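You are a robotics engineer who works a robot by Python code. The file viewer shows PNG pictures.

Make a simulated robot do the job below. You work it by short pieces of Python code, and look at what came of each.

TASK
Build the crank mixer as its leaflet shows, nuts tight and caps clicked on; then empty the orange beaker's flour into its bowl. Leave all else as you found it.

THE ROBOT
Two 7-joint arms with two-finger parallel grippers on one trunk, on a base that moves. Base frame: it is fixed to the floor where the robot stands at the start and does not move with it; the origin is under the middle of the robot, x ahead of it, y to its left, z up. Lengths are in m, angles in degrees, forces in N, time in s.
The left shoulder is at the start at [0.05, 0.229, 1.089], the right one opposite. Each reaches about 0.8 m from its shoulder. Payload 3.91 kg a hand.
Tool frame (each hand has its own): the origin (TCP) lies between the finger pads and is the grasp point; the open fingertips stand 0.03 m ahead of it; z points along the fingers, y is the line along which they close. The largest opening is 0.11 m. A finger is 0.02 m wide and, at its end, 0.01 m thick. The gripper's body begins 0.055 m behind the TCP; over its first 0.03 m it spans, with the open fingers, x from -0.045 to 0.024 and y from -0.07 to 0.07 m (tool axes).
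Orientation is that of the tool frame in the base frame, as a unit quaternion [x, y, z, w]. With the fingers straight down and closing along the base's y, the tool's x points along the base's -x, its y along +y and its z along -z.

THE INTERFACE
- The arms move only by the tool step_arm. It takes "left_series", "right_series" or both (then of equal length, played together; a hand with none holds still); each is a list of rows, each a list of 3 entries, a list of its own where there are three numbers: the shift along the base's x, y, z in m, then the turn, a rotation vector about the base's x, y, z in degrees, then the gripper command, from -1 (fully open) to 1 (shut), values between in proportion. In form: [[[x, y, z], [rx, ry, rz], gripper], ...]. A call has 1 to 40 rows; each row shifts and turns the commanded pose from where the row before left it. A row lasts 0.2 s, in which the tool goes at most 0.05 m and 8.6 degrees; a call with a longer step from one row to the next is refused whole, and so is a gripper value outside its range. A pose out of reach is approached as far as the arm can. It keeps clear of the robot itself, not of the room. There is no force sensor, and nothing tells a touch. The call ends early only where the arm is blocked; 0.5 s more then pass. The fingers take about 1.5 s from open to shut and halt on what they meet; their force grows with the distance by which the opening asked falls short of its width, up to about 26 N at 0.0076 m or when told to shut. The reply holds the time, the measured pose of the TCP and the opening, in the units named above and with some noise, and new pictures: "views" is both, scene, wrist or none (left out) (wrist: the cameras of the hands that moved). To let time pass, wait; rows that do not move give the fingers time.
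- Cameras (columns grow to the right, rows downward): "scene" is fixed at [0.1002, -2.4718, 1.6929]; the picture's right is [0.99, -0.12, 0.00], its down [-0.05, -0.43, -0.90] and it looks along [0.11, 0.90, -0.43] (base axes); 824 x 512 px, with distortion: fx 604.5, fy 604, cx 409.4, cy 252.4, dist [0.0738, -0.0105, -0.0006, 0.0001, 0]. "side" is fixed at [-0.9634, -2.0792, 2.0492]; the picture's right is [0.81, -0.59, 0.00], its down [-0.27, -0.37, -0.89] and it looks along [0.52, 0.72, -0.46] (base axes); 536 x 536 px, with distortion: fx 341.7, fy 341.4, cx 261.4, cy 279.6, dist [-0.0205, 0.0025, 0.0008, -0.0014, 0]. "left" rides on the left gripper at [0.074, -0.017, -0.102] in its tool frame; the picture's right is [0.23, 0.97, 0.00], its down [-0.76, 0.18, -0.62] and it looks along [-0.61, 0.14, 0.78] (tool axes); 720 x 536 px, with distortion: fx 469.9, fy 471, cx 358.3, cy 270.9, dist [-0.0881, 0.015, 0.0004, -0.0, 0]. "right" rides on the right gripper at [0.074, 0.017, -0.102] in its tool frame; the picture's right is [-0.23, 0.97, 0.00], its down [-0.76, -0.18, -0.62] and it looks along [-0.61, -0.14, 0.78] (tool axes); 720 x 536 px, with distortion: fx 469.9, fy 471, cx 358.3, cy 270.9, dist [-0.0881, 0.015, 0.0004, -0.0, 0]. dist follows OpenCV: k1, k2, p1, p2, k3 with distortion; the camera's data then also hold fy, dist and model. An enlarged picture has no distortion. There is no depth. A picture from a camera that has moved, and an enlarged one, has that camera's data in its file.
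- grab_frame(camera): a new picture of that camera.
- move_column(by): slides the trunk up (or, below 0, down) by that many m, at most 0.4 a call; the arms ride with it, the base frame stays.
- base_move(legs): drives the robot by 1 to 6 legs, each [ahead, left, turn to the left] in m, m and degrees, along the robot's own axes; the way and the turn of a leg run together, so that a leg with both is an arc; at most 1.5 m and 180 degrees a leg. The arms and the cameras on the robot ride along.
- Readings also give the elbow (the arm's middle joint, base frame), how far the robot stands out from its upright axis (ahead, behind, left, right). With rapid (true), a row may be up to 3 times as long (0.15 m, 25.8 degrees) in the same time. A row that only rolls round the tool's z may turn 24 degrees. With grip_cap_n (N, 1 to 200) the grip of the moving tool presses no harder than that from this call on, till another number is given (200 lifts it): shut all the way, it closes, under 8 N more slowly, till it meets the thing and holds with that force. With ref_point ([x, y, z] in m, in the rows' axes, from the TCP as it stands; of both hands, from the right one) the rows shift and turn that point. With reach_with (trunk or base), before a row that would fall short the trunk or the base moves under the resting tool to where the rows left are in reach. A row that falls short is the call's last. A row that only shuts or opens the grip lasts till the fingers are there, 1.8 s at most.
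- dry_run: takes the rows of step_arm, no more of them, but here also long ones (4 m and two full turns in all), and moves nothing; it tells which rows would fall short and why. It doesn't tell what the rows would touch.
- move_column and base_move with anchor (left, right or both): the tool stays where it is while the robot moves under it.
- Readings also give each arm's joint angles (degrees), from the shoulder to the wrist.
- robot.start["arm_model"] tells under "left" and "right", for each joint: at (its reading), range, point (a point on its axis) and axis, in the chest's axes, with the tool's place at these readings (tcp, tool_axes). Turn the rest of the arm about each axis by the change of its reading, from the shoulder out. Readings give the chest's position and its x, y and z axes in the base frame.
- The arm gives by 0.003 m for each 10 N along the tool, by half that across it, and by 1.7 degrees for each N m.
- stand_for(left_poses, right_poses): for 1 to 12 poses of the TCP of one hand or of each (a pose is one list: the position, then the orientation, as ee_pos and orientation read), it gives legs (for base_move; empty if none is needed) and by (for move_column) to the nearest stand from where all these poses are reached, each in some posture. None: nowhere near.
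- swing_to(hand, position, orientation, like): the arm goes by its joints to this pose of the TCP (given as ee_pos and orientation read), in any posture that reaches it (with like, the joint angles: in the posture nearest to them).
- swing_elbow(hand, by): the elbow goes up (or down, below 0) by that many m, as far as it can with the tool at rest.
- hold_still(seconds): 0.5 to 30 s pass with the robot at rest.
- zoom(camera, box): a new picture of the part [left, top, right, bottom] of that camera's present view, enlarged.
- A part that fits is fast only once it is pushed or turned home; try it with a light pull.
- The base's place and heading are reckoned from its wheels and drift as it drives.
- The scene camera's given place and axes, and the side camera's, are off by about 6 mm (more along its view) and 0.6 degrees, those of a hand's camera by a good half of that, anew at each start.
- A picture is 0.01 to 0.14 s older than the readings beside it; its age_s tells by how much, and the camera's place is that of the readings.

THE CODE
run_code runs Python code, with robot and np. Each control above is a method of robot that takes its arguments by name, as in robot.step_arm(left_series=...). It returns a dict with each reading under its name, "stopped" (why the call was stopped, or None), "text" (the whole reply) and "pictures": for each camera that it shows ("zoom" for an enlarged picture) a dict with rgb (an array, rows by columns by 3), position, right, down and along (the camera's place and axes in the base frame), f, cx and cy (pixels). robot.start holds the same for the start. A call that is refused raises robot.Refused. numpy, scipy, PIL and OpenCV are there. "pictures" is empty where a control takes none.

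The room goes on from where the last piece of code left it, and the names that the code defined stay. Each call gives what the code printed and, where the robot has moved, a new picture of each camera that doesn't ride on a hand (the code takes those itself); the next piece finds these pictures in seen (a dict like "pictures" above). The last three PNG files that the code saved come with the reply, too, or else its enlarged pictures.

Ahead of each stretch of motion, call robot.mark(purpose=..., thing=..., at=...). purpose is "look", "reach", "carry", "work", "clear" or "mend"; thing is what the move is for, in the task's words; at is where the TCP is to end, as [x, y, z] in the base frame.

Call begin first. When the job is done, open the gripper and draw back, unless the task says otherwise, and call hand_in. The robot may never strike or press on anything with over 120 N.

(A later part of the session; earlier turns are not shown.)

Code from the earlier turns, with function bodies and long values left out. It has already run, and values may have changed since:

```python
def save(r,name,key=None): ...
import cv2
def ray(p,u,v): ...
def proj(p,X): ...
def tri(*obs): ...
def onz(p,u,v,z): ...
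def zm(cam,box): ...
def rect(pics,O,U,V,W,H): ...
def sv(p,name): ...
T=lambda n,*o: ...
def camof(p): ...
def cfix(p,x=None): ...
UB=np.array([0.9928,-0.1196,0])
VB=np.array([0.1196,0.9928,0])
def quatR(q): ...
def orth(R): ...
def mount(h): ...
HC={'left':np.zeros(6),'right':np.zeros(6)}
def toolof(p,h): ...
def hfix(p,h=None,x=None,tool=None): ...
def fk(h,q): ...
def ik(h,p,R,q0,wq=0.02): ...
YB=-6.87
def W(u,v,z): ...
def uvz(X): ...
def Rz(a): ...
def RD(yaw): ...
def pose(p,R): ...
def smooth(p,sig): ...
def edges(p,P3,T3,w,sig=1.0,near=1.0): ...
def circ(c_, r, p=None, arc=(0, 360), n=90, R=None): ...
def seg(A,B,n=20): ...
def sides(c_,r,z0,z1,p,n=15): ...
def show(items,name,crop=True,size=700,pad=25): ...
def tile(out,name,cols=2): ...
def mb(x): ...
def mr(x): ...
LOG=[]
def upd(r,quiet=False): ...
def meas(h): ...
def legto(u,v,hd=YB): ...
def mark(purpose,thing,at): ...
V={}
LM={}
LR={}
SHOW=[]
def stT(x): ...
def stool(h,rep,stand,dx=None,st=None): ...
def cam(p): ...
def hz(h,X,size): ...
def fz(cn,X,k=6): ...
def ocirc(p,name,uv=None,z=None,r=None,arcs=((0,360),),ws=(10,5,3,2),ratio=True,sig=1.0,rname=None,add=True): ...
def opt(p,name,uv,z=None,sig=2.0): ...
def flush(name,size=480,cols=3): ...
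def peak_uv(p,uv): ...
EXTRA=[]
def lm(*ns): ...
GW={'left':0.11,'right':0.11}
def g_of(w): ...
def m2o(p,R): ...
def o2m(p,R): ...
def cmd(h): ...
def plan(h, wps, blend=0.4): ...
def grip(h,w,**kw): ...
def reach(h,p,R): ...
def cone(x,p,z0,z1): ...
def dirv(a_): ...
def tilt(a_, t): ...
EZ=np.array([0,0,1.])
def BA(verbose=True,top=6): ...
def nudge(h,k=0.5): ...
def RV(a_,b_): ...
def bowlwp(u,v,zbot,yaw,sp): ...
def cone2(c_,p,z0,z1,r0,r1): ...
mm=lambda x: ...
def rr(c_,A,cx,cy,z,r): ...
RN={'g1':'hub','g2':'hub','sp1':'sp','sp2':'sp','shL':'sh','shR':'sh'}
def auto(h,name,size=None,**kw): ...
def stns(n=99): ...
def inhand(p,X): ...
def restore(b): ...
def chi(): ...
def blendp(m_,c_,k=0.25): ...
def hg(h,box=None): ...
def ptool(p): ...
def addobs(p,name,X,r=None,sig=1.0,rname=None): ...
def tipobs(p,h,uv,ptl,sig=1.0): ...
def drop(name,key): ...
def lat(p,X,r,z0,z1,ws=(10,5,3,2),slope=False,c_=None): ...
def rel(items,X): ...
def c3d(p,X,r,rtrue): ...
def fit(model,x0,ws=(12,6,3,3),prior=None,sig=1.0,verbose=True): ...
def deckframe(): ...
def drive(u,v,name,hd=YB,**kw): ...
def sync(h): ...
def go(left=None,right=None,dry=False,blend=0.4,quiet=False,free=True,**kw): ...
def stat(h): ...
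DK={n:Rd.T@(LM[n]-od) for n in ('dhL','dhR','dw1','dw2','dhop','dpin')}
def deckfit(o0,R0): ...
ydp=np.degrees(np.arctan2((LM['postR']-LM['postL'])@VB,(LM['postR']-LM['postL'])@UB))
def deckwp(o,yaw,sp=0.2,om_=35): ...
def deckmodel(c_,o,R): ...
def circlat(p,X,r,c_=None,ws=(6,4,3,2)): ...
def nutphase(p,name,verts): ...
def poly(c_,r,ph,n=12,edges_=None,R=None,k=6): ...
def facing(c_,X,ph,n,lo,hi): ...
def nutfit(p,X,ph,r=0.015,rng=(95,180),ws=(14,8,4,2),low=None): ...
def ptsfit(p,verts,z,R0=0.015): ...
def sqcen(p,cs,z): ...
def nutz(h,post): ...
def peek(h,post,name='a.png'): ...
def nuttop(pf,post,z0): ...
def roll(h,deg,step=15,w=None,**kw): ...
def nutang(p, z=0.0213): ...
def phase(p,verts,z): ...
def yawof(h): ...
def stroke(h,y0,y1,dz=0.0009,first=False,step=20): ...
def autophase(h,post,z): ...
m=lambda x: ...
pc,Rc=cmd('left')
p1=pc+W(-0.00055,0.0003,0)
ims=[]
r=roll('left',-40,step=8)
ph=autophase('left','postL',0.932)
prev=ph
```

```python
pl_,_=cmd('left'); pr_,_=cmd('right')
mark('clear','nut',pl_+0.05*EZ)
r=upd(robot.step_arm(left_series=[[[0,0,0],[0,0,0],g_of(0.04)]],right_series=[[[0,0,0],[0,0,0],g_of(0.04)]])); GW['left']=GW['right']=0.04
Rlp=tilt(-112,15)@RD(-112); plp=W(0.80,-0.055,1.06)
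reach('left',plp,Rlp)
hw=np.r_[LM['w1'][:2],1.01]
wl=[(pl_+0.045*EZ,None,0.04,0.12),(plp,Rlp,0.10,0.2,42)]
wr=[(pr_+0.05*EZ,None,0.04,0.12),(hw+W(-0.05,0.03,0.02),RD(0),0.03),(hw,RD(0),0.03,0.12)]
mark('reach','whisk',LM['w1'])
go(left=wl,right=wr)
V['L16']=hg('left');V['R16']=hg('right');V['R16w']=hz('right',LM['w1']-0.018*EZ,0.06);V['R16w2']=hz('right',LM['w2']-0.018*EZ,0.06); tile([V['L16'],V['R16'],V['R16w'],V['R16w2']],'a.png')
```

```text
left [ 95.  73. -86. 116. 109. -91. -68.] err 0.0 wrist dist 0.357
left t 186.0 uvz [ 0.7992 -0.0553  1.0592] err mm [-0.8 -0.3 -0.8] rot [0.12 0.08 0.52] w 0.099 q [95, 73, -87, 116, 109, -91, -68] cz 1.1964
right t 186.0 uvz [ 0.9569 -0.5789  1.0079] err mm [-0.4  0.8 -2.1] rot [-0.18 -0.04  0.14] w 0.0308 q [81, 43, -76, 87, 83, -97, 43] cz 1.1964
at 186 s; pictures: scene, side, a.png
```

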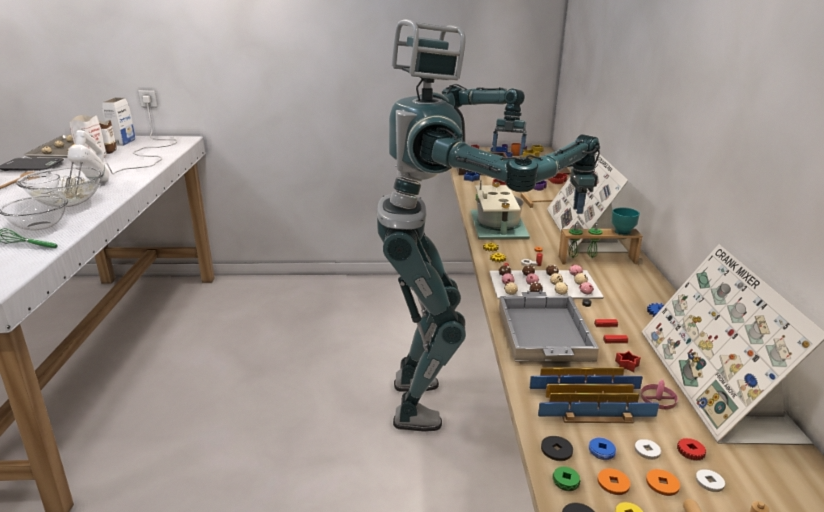

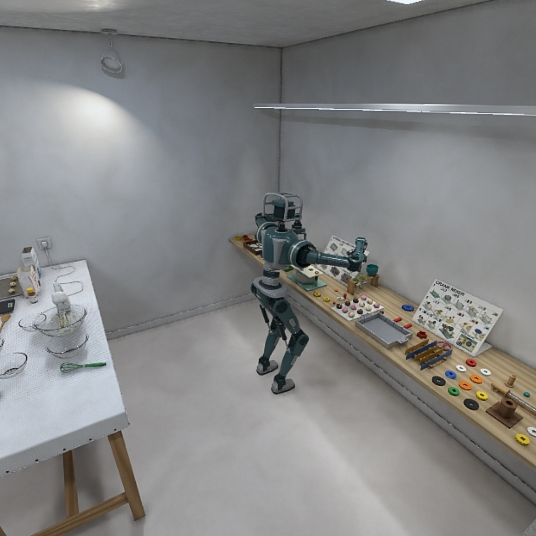

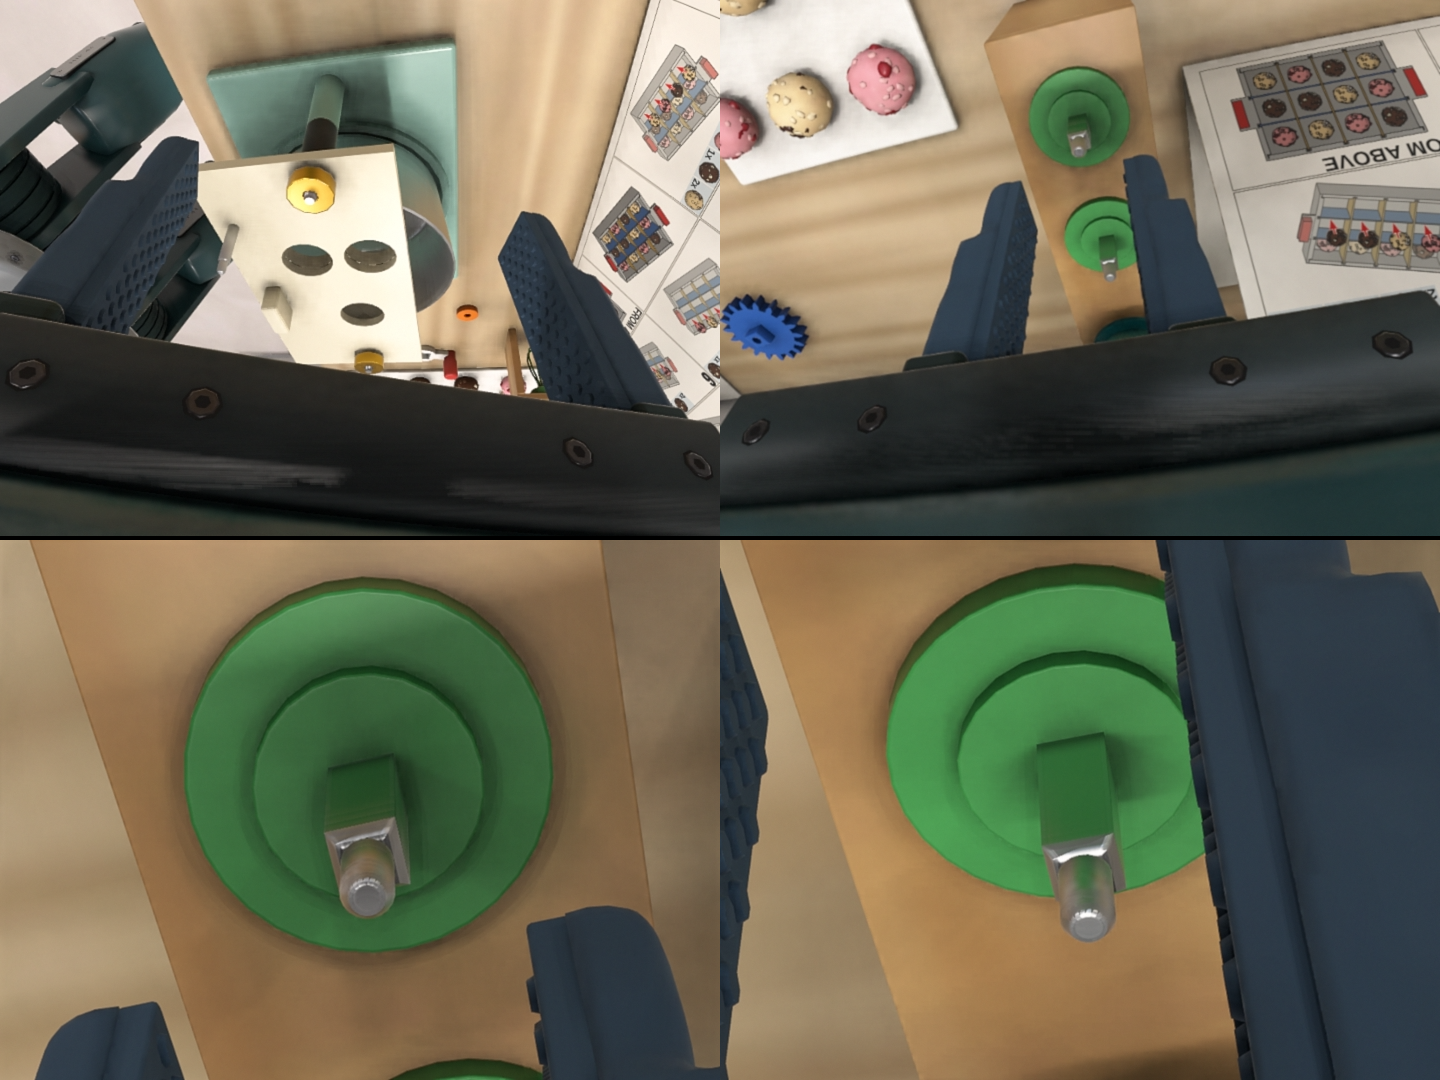

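```python
Rm_=Rz(ydp+YB); om=(LM['postL']+LM['postR'])/2
for n,k in (('mw1','dw1'),('mw2','dw2'),('mhop','dhop')):
    LM[n]=np.r_[om[:2],0.919]+Rm_@DK[k]; RN[n]=k; auto('left',n,ws=(20,10,5,3,2))
auto('left','washer',ws=(14,8,4,2),sig=2)
ocirc(V['R16w'],'w1f',uv=(368,231),z=0.915,r=0.0225,ws=(8,4,2),rname='wf')
ocirc(V['R16w'],'w1s',uv=(368,246),z=0.918,r=0.014,ws=(8,4,2),rname='ws')
ocirc(V['R16w2'],'w2s',uv=(358,220),z=0.918,r=0.014,arcs=((-100,-20),(20,100),(-20,20),(220,260)),ws=(8,4,2),rname='ws')
opt(V['R16w'],'w1',(366,355));opt(V['R16w2'],'w2',(369,386))
ps_=fz('scene',LM['w1']+0.03*UB-0.02*EZ)
V['L16p']=hz('left',LM['pin']-0.015*EZ,0.05);V['L16t']=hz('left',LM['postL'],0.04);V['L16r']=hz('left',LM['postR'],0.04)
flush('a.png',360,4); tile([V['L16p'],V['L16t'],V['L16r'],cv2.resize(ps_['rgb'][150:420,230:590],None,fx=2,fy=2,interpolation=cv2.INTER_CUBIC)],'b.png')
c_=cam(V['R4g']); tips=[(302,127),(443,138),(560,196),(621,283),(616,368),(552,436),(446,473),(318,468),(203,421),(129,342),(121,248),(182,170)]
for z in (0.811,0.8125,0.814):
    X,r_=ptsfit(V['R4g'],tips,z); print(z,uvz(X-LM['g1'])*1e3,r_)
X=np.array([onz(c_,u,v,0.8125) for u,v in tips]); D=X-X.mean(0); print('tooth phase',np.degrees(np.angle(np.exp(12j*np.arctan2(D@VB,D@UB)).mean()))/12)
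sqcen(V['R4g'],[(333,325),(414,343),(395,396),(314,377)],LM['g1'][2])
```

```text
mw1 uvz [ 0.7232 -0.2293  0.919 ] r 0.01951 med 0.41 n 90
mw2 uvz [ 0.7715 -0.2284  0.9191] r 0.01948 med 0.40 n 90
mhop uvz [ 0.7534 -0.3093  0.919 ] r 0.01950 med 0.28 n 90
washer uvz [ 0.8582 -0.4994  0.8075] r 0.01388 med 0.24 n 90
w1f uvz [ 0.9558 -0.579   0.915 ] r 0.02215 med 0.90 n 75
w1s uvz [ 0.9563 -0.5791  0.918 ] r 0.01331 med 0.22 n 85
w2s uvz [ 1.0177 -0.5783  0.918 ] r 0.01371 med 0.55 n 52
0.811 [ 0.2296 -0.7593 -8.8486] 0.02797496042830934
0.8125 [-0.1515  0.6799 -7.3486] 0.027771297906193697
0.814 [-0.5326  2.119  -5.8486] 0.02756763538407808
tooth phase 10.8648222656425
square [ 0.6918 -0.4829  0.8198] side 0.00882 yaw 11.30
at 186 s; pictures: a.png, b.png
```

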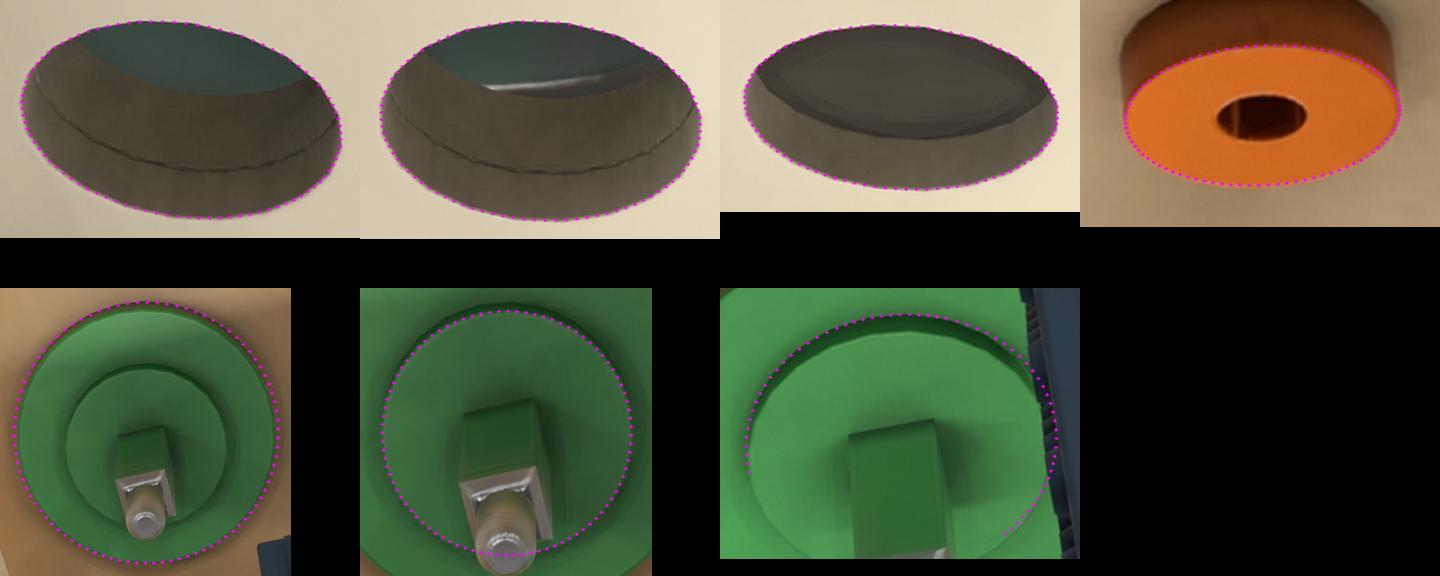

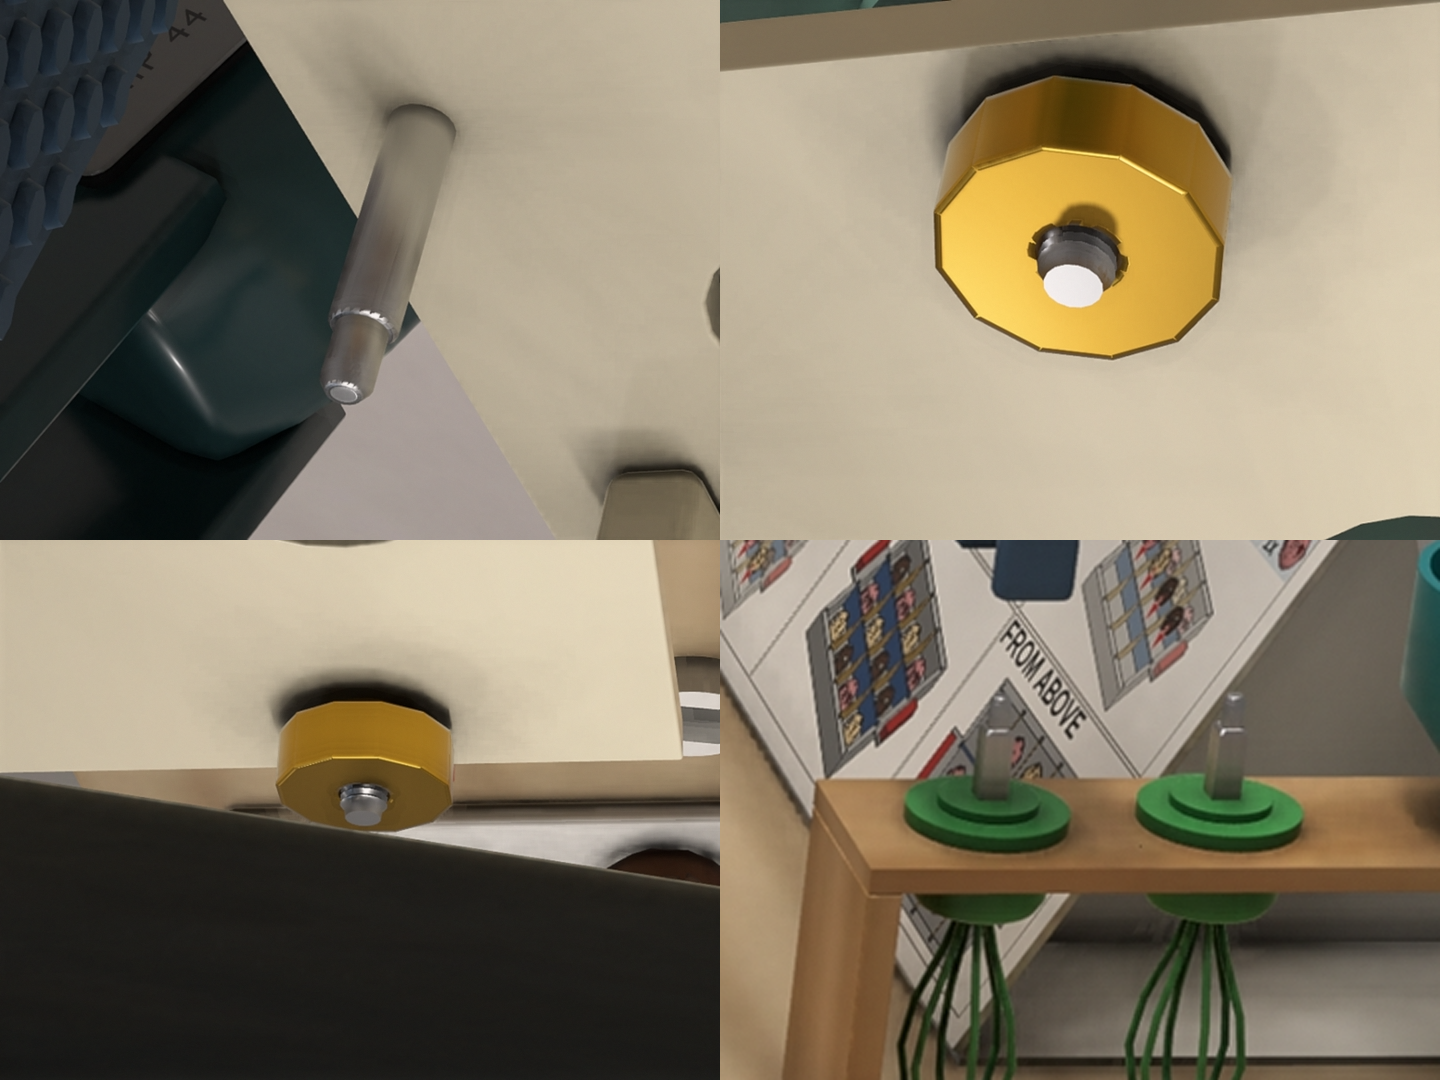

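```python
k_=('right',len(LOG)); drop('w1f',k_); drop('w2s',k_)
opt(V['L16p'],'pin',(343,394)); opt(V['L16t'],'postL',(353,286)); opt(V['L16r'],'postR',(362,277),sig=3)
q0=np.array([230,150]); opt(ps_,'w1',q0+np.array([278,156])/2,sig=1); opt(ps_,'w2',q0+np.array([515,155])/2,sig=1)
ocirc(ps_,'w1s',uv=q0+np.array([269,258])/2,z=0.911,r=0.0138,ws=(3,2),ratio=False,rname='ws',arcs=((-100,100),))
EXTRA.append((('w1','w1s'),lambda A,B:(A-B)[:2]/0.0002)); EXTRA.append((('mw1','mw2'),lambda A,B:(A[2]-B[2])/0.0002)); EXTRA.append((('mw1','mhop'),lambda A,B:(A[2]-B[2])/0.0002)); EXTRA.append((('mw1','kc'),lambda A,B:(A[2]-B[2])/0.0004))
SHOW.clear(); BA(2); lm('w1','w1s','w2','mw1','mw2','mhop','pin','postL','postR'); print(LR['ws'],LR['dw1']); stns(2)
def edgeyaw(p,A,B,z):
    c_=cam(p); d=onz(c_,*B,z)-onz(c_,*A,z); a_=np.degrees(np.arctan2(d@VB,d@UB)); print('edge yaw',(a_+45)%90-45,'len',np.linalg.norm(d)); return (a_+45)%90-45
zs=LM['w1s'][2]
y1=edgeyaw(V['R16w'],(328,229),(392,215),zs); y2=edgeyaw(V['R16w2'],(317,205),(383,193),zs)
e=inhand(V['R16w'],LM['w1s']); print(e)
```

```text
w1s uvz [ 0.9576 -0.5801  0.911 ] r 0.01310 med 0.08 n 48
worst [(1.2, ('stn', ('right', 2))), (1.1, (('side', 0), 'postR')), (0.8, (('right', 2), 'sp2')), (0.8, ('stn', ('right', 7))), (0.8, ('stn', ('right', 24))), (0.7, ('stn', ('right', 9)))]
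left [-5.63  1.58 -5.04 -0.76 -1.78  4.16] sd [1.26 1.18 1.18 0.28 0.22 0.41]
right [-0.08  0.52 -5.4  -1.19  0.7  -0.93] sd [1.28 1.05 1.04 0.33 0.21 0.41]
w1 [ 0.958  -0.5796  0.9413] sd [0.61 0.58 0.7 ] 
w1s [ 0.9581 -0.5796  0.9115] sd [0.61 0.58 0.87] 
w2 [ 1.0231 -0.5791  0.9413] sd [0.79 0.61 0.71] 
mw1 [ 0.724  -0.2281  0.9194] sd [0.44 0.7  0.53] 
mw2 [ 0.7722 -0.2274  0.9194] sd [0.4  0.7  0.55] 
mhop [ 0.7542 -0.3079  0.9194] sd [0.44 0.87 0.55] 
pin [ 0.6815 -0.1847  0.9606] sd [0.59 0.56 0.6 ] 
postL [ 0.7476 -0.1488  0.9378] sd [0.37 0.39 0.45] 
postR [ 0.7501 -0.3851  0.9377] sd [0.36 0.45 0.42] 
0.01376260682297705 0.01946983151492932
('left', 92) [ 0.029 -0.012  0.017] [ 0.45  0.14 -0.07]
('right', 92) [-0.002  0.017  0.001] [-0.29  0.07 -0.14]
edge yaw -0.2200844405060991 len 0.007808483277648671
edge yaw -0.12091904641300744 len 0.007802187575061092
[-0.0014 -0.0002  0.0975]
at 186 s; pictures: none, as the robot has not moved
```

```python
pc,Rc=cmd('right'); pt,Rt=ptool(V['R16w'])
pg=pc+Rt@(e-[0,0,0.033])
go(right=[(pg,RD(y1),0.02,0.08)])
V['R17w']=hz('right',LM['w1s'],0.05)
grip('right',0.0)
V['R18w']=hz('right',LM['w1s'],0.05)
X,r_=ocirc(V['R18w'],'w1s',rname='ws',arcs=((-60,60),),ws=(8,4,2),add=False); print(inhand(V['R18w'],X)); flush('b.png')
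lineyaw=np.degrees(np.arctan2((LM['mw2']-LM['mw1'])@VB,(LM['mw2']-LM['mw1'])@UB)); print(lineyaw)
tile([V['R17w'],V['R18w']],'a.png')
hov=np.r_[LM['mw2'][:2],0.9194+0.012+0.136]; pc,Rc=cmd('right')
wr=[(pc+0.03*EZ,None,None,0.06),(pc+0.112*EZ,None,None,0.12),(pc+0.135*EZ+W(-0.03,0.04,0),None,None),(hov+0.012*EZ-0.01*VB,RD(lineyaw+7.5),None),(hov,None,None,0.06)]
go(right=wr,dry=True,blend=0.3)
```

```text
right t 187.9 uvz [ 0.9589 -0.5795  0.9455] err mm [0.5 0.2 0.5] rot [-0.24  0.1  -0.14] w 0.0199 q [75, 42, -78, 85, 79, -91, 42] cz 1.1964
right t 188.5 uvz [ 0.959  -0.5794  0.9457] err mm [0.4 0.3 0.5] rot [-0.19  0.06 -0.12] w 0.0071 q [75, 42, -78, 85, 79, -91, 42] cz 1.1964
w1s uvz [ 0.957  -0.5795  0.9115] r 0.01302 med 0.43 n 27
[0.0016 0.0002 0.0338]
0.7993884092419071
18 rows: every row is in reach
at 189 s; pictures: scene, side, b.png, a.png
```

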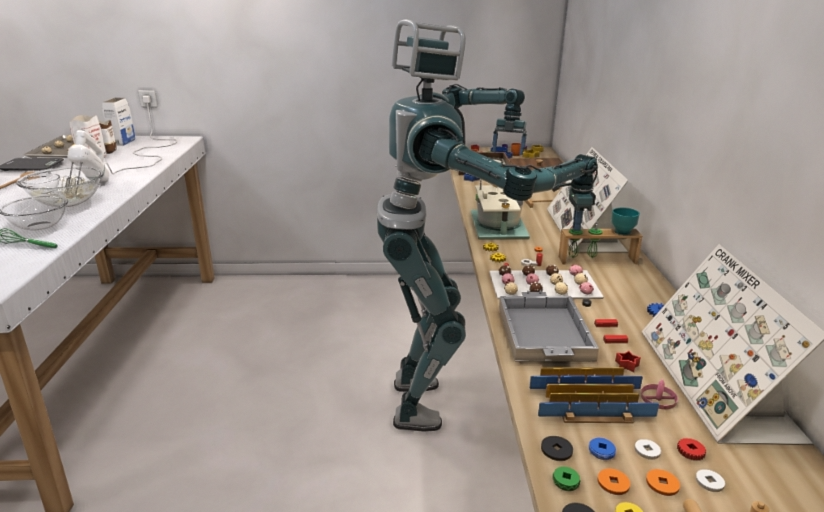

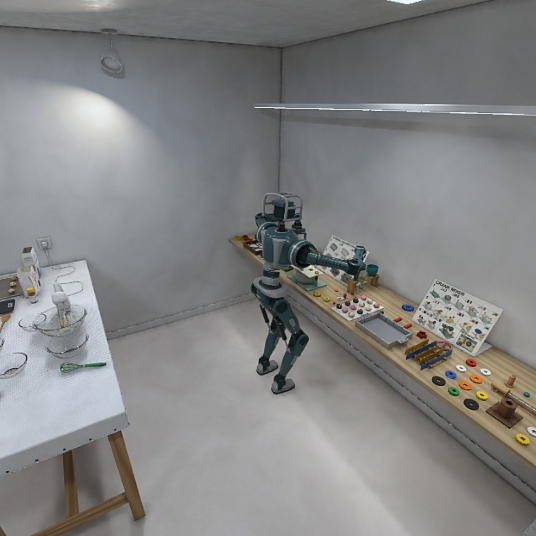

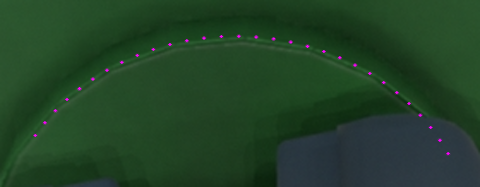

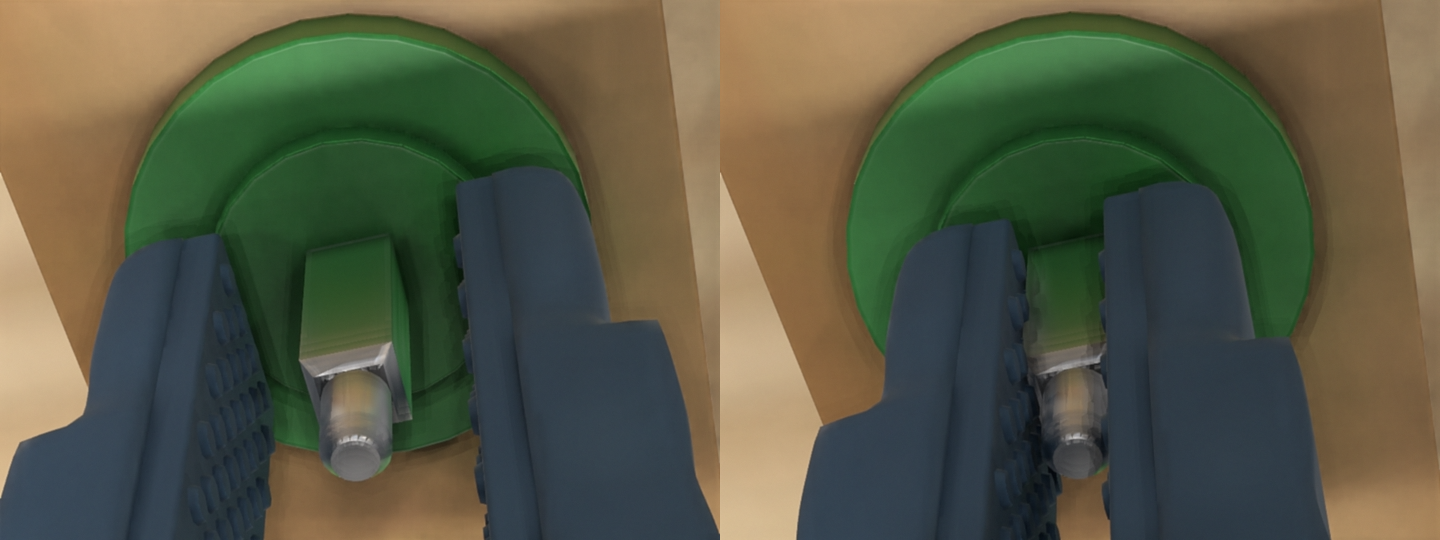

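```python
opt(V['R17w'],'w1',(356,459))
mark('carry','whisk',hov-0.108*EZ)
go(right=wr,blend=0.3)
V['L17']=hg('left');V['R19']=hg('right');V['R19w']=hz('right',LM['mw2']+0.04*EZ,0.11);V['L17w']=hz('left',LM['mw2']+0.03*EZ,0.09); pf=fz('scene',LM['mw2']+0.04*EZ); tile([V['L17w'],V['R19w'],pf,V['R19']],'a.png')
```

```text
right t 192.5 uvz [ 0.7711 -0.2273  1.0687] err mm [-1.2  0.2  1.3] rot [-0.1   0.07 -0.09] w 0.007 q [93, -5, -81, 92, 93, -99, 89] cz 1.1954
at 193 s; pictures: scene, side, a.png
```

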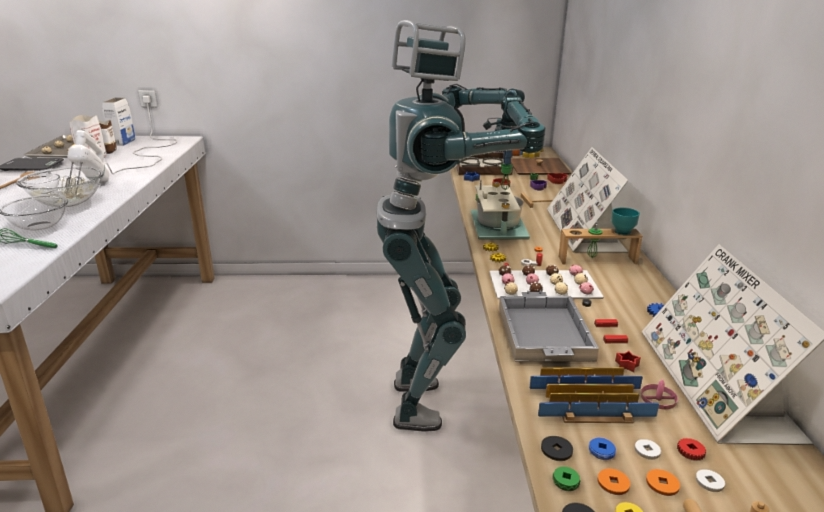

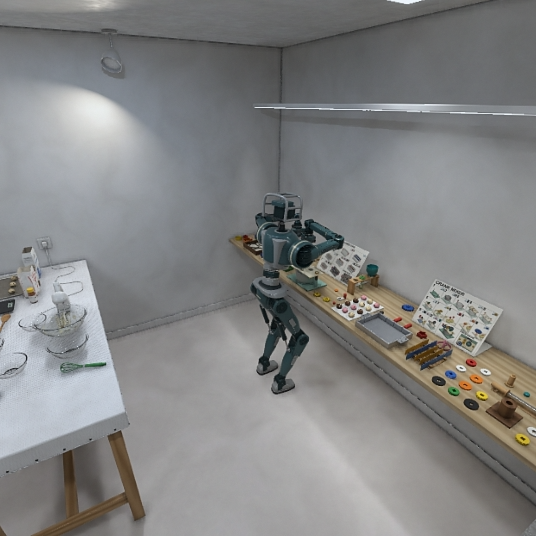

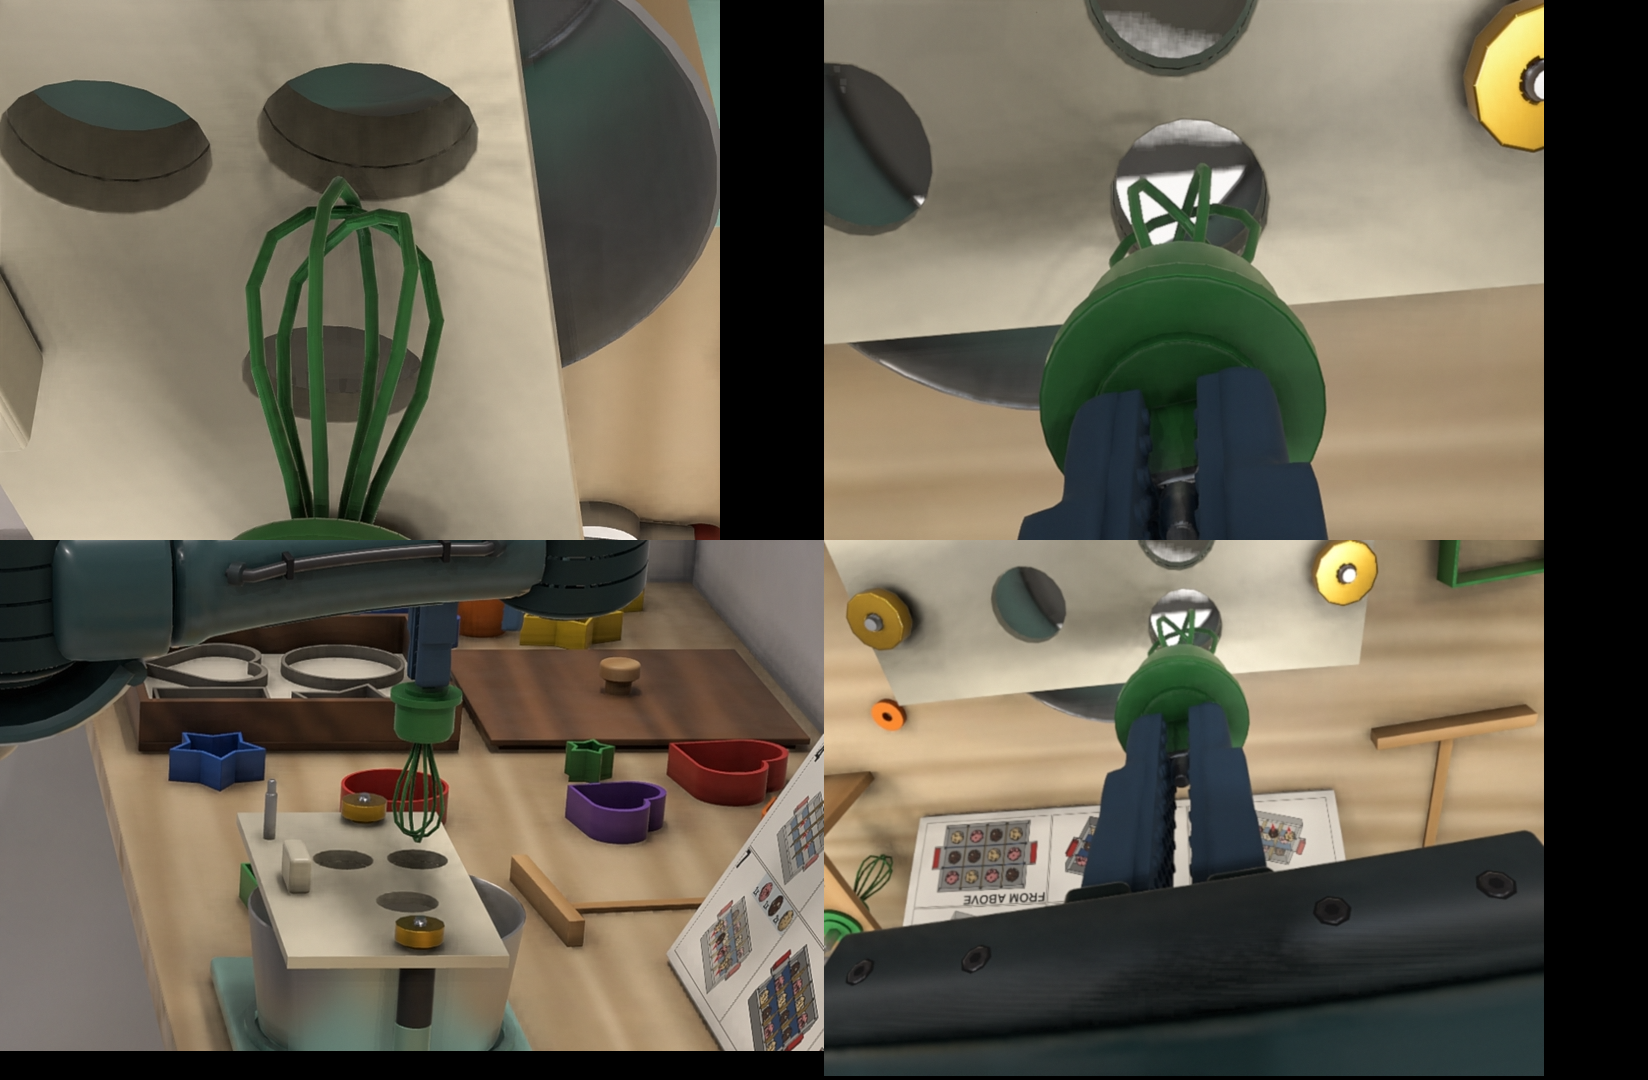

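```python
for n in ('mw1','mhop'): 
    try: auto('right',n,ws=(14,8,4,2),arcs=((0,360),) if n=='mhop' else ((100,260),),ratio=(n=='mhop'))
    except Exception as ex: print(ex)
auto('right','washer',ws=(14,8,4,2))
def hubrel(hole,z0,z1,r=0.0187,views=('left','scene')):
    A=[];B=[]
    for v_ in views:
        X=LM[hole]; p=hz(v_,np.r_[X[:2],(z0+z1)/2],0.06) if v_ in HC else fz(v_,np.r_[X[:2],z0]); ph=hz(v_,X,0.06) if v_ in HC else p
        s1,n,ra,c_=lat(p,X,r,z0,z1,(12,6,3,2) if v_ in HC else (4,3,2))
        if v_ in HOLE.get(hole,{}): s2=(HOLE[hole][v_]-X)@n
        else: s2,_,Y,_=circlat(ph,X,0.0194,ws=(10,5,3,2) if v_ in HC else (4,3,2)); HOLE.setdefault(hole,{})[v_]=Y
        print(v_,uvz(n)[:2],'held %.2f hole %.2f r %.2f'%(s1*1e3,s2*1e3,ra*1e3)); A.append(n[:2]);B.append(s1-s2)
    return np.array(A),np.array(B)
HOLE={}
A,B=hubrel('mw2',1.006,1.016,views=('left','scene'))
pt,Rt=ptool(V['R19w']); c_=cam(V['R19w'])
m=lambda x:[(c_,circ(np.r_[x[:2],pt[2]-0.0375],0.0225,c_,a_,30)) for a_ in ((-110,-55),(55,110))]+[(c_,circ(np.r_[x[:2],pt[2]-0.0375],0.0225,c_,(-40,40),20))]
x=fit(m,pt[:2],ws=(6,3,2)); SHOW.extend(m(x)); Xf=np.r_[x,0]
m=lambda x:[(c_,circ(np.r_[x[:2],0.9194],0.0194,c_,(-100,100),40))]
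x=fit(m,LM['mw2'][:2],ws=(10,5,3,2)); SHOW.extend(m(x)); print('own cam flange-hole',uvz(Xf-np.r_[x,0])*1e3,'flange in tool',inhand(V['R19w'],Xf))
flush('a.png',360,4)
```

```text
mw1 uvz [ 0.7252 -0.2271  0.9194] r 0.01947 med 0.48 n 36
mhop uvz [ 0.7551 -0.3065  0.9194] r 0.01937 med 0.62 n 87
washer uvz [ 0.8591 -0.4965  0.8078] r 0.01385 med 0.17 n 90
left [ 0.9852 -0.1714] held -1.99 hole -0.78 r 19.50
scene [-0.9861  0.1663] held 1.12 hole -0.58 r 19.07
fit med px 0.53 inl 0.81 n 80
fit med px 0.31 inl 0.97 n 39
own cam flange-hole [-1.3575 -1.0824  0.    ] flange in tool [-0.0006  0.0003  1.0679]
at 193 s; pictures: a.png
```

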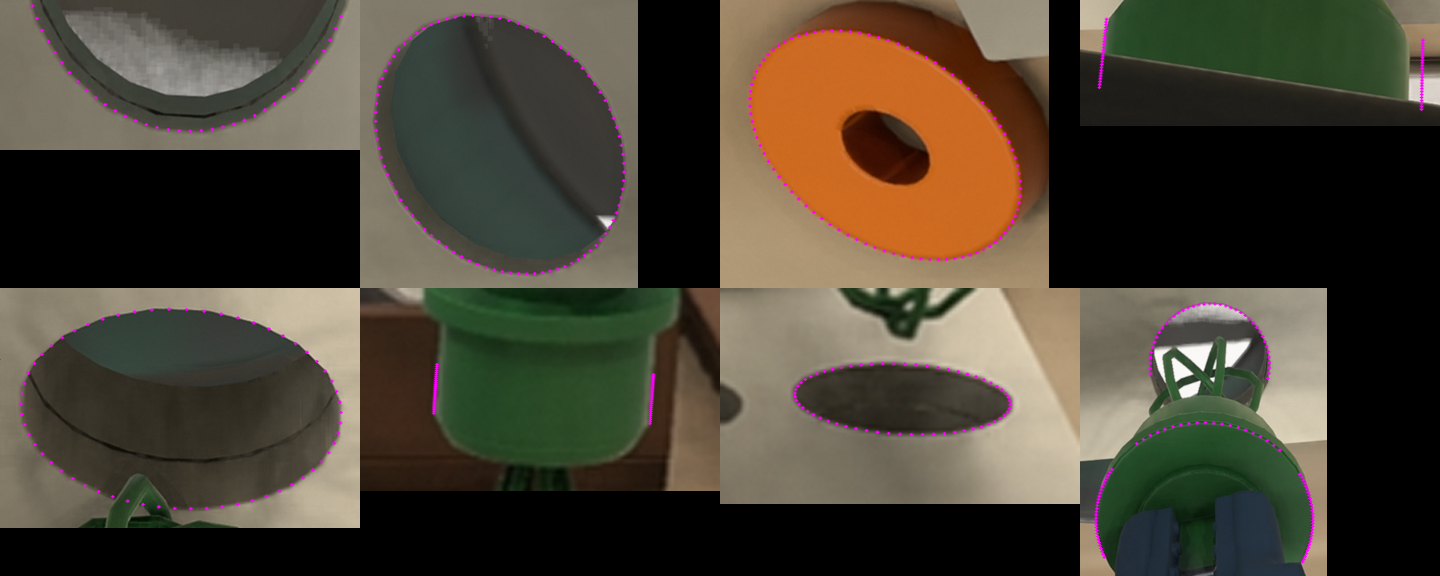

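```python
pc,Rc=cmd('right'); p1=pc+W(0.0016,0.001,0)
go(right=[(p1-0.01*EZ,None,None,0.04),(np.r_[p1[:2],0.99],None,None,0.08),(np.r_[p1[:2],0.9598],None,None,0.035)],blend=0.3,free=False)
V['L18w']=hz('left',LM['mw2']+0.01*EZ,0.07); V['R20w']=hz('right',LM['mw2']+0.005*EZ,0.06); tile([V['L18w'],V['R20w']],'a.png')
```

```text
right t 195.2 uvz [ 0.7737 -0.2269  0.9622] err mm [ 0.  -0.5  2.4] rot [-0.23  0.02 -0.04] w 0.007 q [83, -5, -92, 92, 83, -89, 88] cz 1.1959
at 195 s; pictures: scene, side, a.png
```

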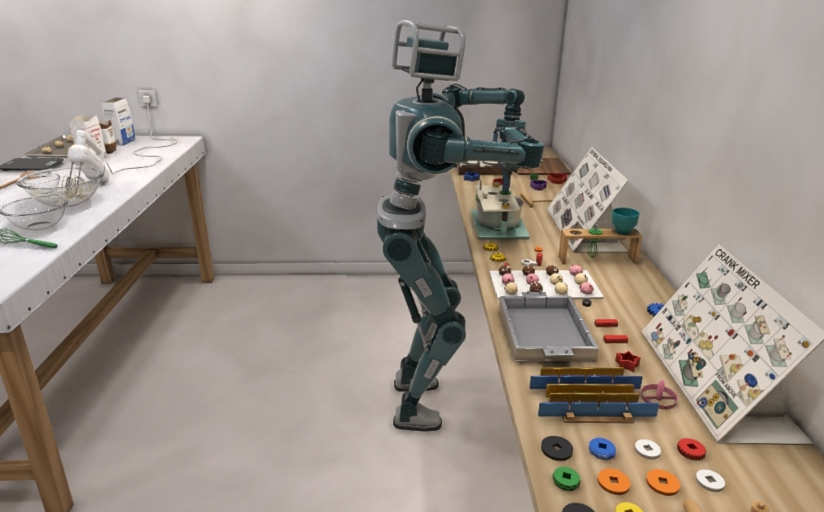

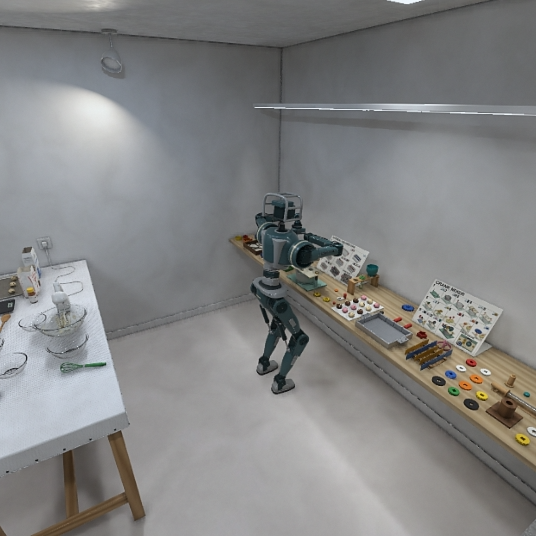

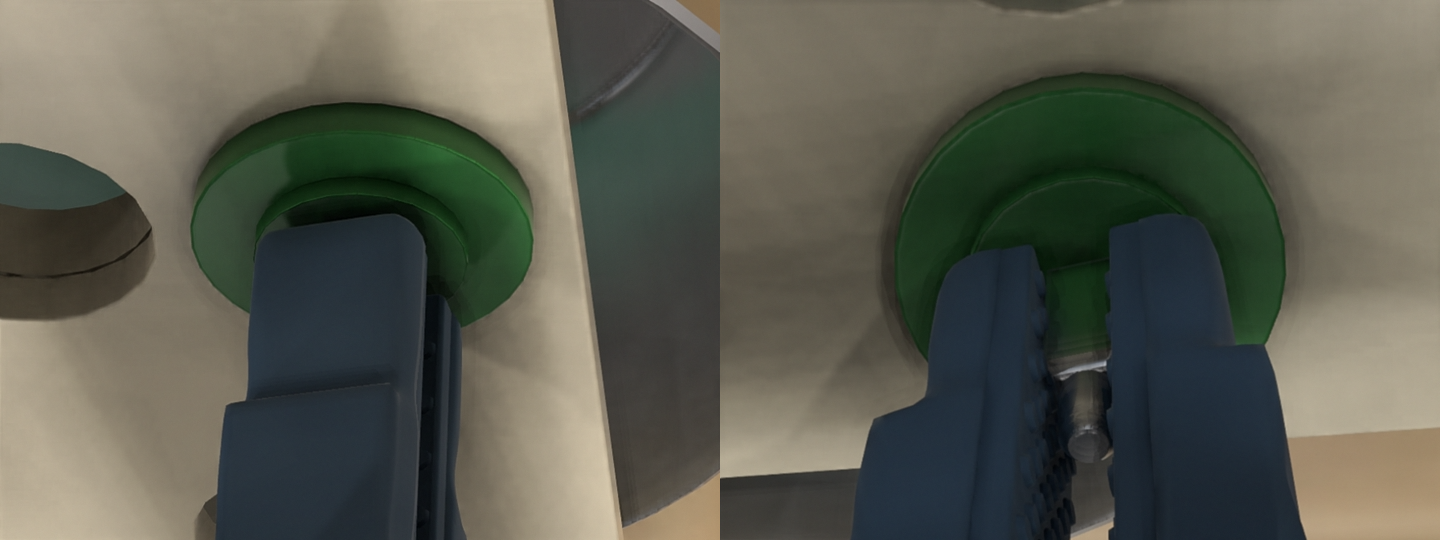

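```python
pc,Rc=cmd('right')
mark('clear','whisk',pc+0.05*EZ)
grip('right',0.022)
s2=np.r_[LM['w2'][:2],LM['w1s'][2]]; hw=s2+0.075*EZ
mark('reach','whisk',s2+0.033*EZ)
go(right=[(pc+0.045*EZ,None,0.022,0.12),(hw+W(-0.04,0.05,0.04),RD(y2),0.026),(hw,None,None,0.12)])
V['R21w']=hz('right',s2,0.06); V['L19w']=hz('left',LM['mw2']+0.02*EZ,0.06)
X,r_=ocirc(V['R21w'],'w2s',uv=proj(cam(V['R21w']),s2),z=s2[2],rname='ws',arcs=((-150,150),),ws=(6,4,2),add=False); flush('b.png'); e=inhand(V['R21w'],X); print(e, proj(cam(V['R21w']),LM['w2']))
tile([V['R21w'],V['L19w']],'a.png')
```

```text
right t 196.0 uvz [ 0.7741 -0.2241  0.9598] err mm [ 0.4  2.3 -0. ] rot [-0.03  0.03 -0.04] w 0.0217 q [83, -5, -92, 91, 83, -89, 88] cz 1.1957
right t 199.6 uvz [ 1.0233 -0.5766  0.986 ] err mm [ 0.2  2.5 -0.5] rot [ 0.22  0.41 -0.02] w 0.0261 q [85, 32, -85, 63, 86, -91, 31] cz 1.1953
w2s uvz [ 1.0224 -0.5798  0.9115] r 0.01382 med 0.30 n 75
[ 0.0006 -0.0016  0.0748] [361.6286 398.5224]
at 200 s; pictures: scene, side, b.png, a.png
```

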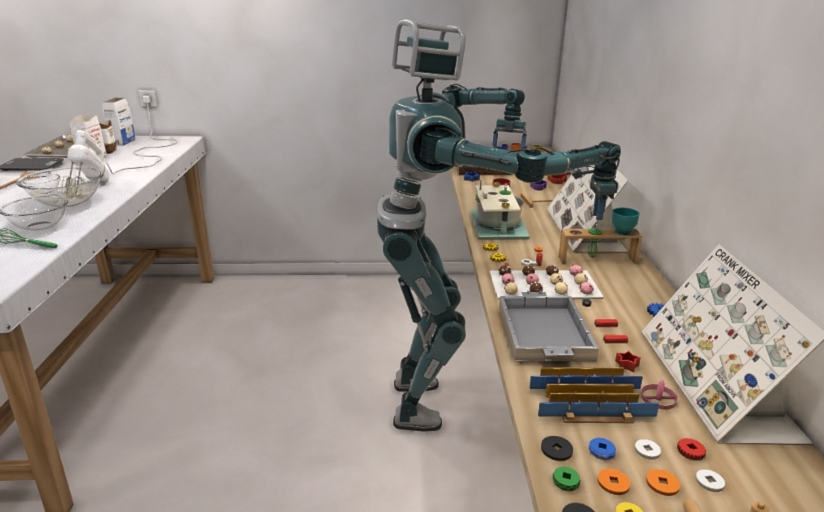

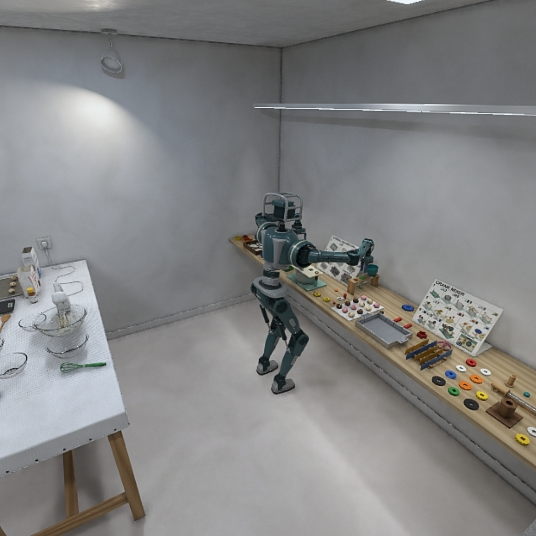

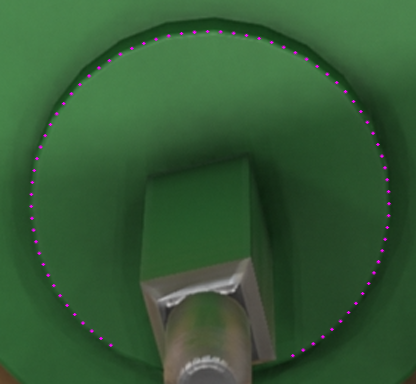

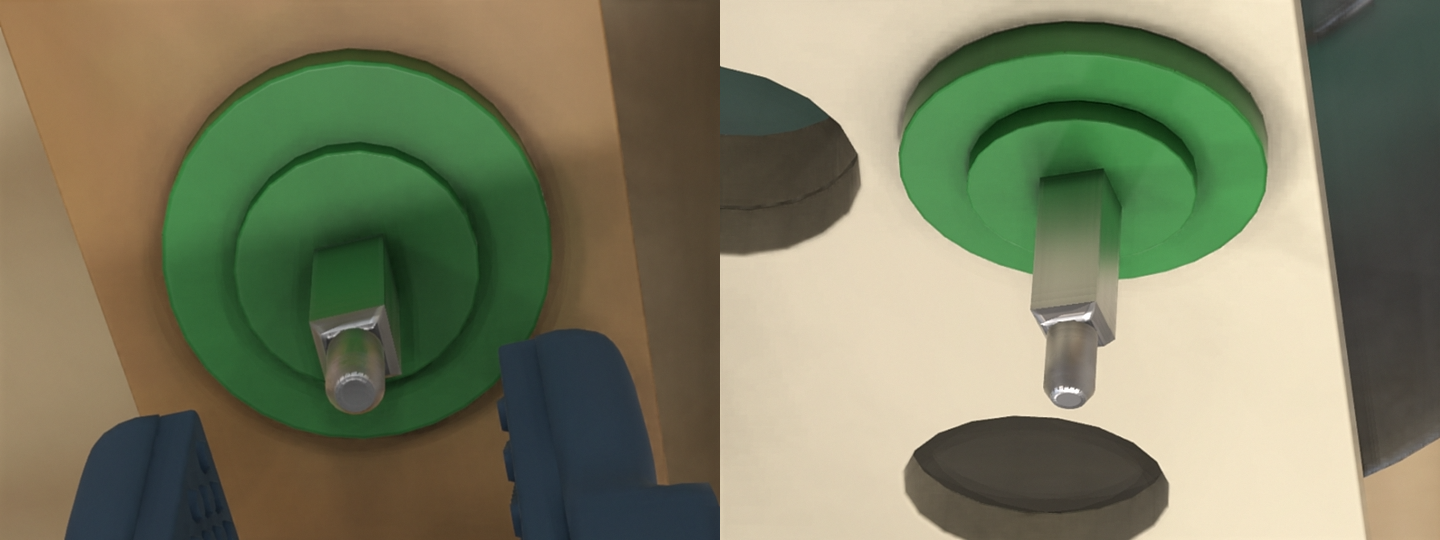

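```python
opt(V['R21w'],'w2',(353,392))
pc,Rc=cmd('right'); pt,Rt=ptool(V['R21w'])
go(right=[(pc+Rt@(e*[1,0.8,1]-[0,0,0.033]),RD(y2),0.02,0.08)])
grip('right',0.0)
hov=np.r_[LM['mw1'][:2],0.9194+0.012+0.136]; pc,Rc=cmd('right')
wr=[(pc+0.03*EZ,None,None,0.06),(pc+0.112*EZ,None,None,0.12),(pc+0.135*EZ+W(-0.04,0.03,0),None,None),(hov+0.012*EZ+W(0.012,-0.06,0),RD(lineyaw+7.5),None),(hov+0.008*EZ,None,None,0.12),(hov,None,None,0.06)]
mark('carry','whisk',hov-0.108*EZ)
go(right=wr,blend=0.3)
def owncheck(hole):
    p=hz('right',LM[hole]+0.04*EZ,0.11); pt,Rt=ptool(p); c_=cam(p)
    m=lambda x:[(c_,circ(np.r_[x[:2],pt[2]-0.0375],0.0225,c_,a_,30)) for a_ in ((-110,-55),(55,110))]+[(c_,circ(np.r_[x[:2],pt[2]-0.0375],0.0225,c_,(-40,40),20))]
    x=fit(m,pt[:2],ws=(8,4,2)); SHOW.extend(m(x)); Xf=np.r_[x,0]
    m=lambda x:[(c_,circ(np.r_[x[:2],0.9194],0.0194,c_,(-100,100),40))]
    x=fit(m,LM[hole][:2],ws=(10,5,3,2)); SHOW.extend(m(x)); print('own cam flange-hole',uvz(Xf-np.r_[x,0])*1e3,'flange in tool',inhand(p,Xf)); return Xf-np.r_[x,0]
d=owncheck('mw1'); A,B=hubrel('mw1',1.008,1.018,views=('scene',)); flush('a.png',400,3); sv(hz('left',LM['mw1']+0.03*EZ,0.09),'b.png')
```

```text
right t 201.0 uvz [ 1.0238 -0.5785  0.9439] err mm [ 1.4  1.6 -0.7] rot [0.24 0.02 0.09] w 0.0204 q [82, 32, -87, 62, 84, -86, 31] cz 1.1997
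right t 201.7 uvz [ 1.0238 -0.5786  0.9438] err mm [ 1.2  1.2 -0.7] rot [0.18 0.02 0.07] w 0.0069 q [82, 32, -87, 62, 84, -86, 31] cz 1.1997
right t 206.2 uvz [ 0.7235 -0.2279  1.0677] err mm [-0.5  0.2  0.3] rot [ 0.2   0.27 -0.07] w 0.0069 q [95, -5, -83, 100, 96, -95, 98] cz 1.1994
fit med px 0.32 inl 0.95 n 80
fit med px 0.34 inl 0.97 n 40
own cam flange-hole [-2.0558 -0.2813  0.    ] flange in tool [-0.0017 -0.0017  1.0675]
scene [-0.9893  0.1454] held 1.72 hole -0.53 r 19.04
at 206 s; pictures: scene, side, a.png, b.png
```

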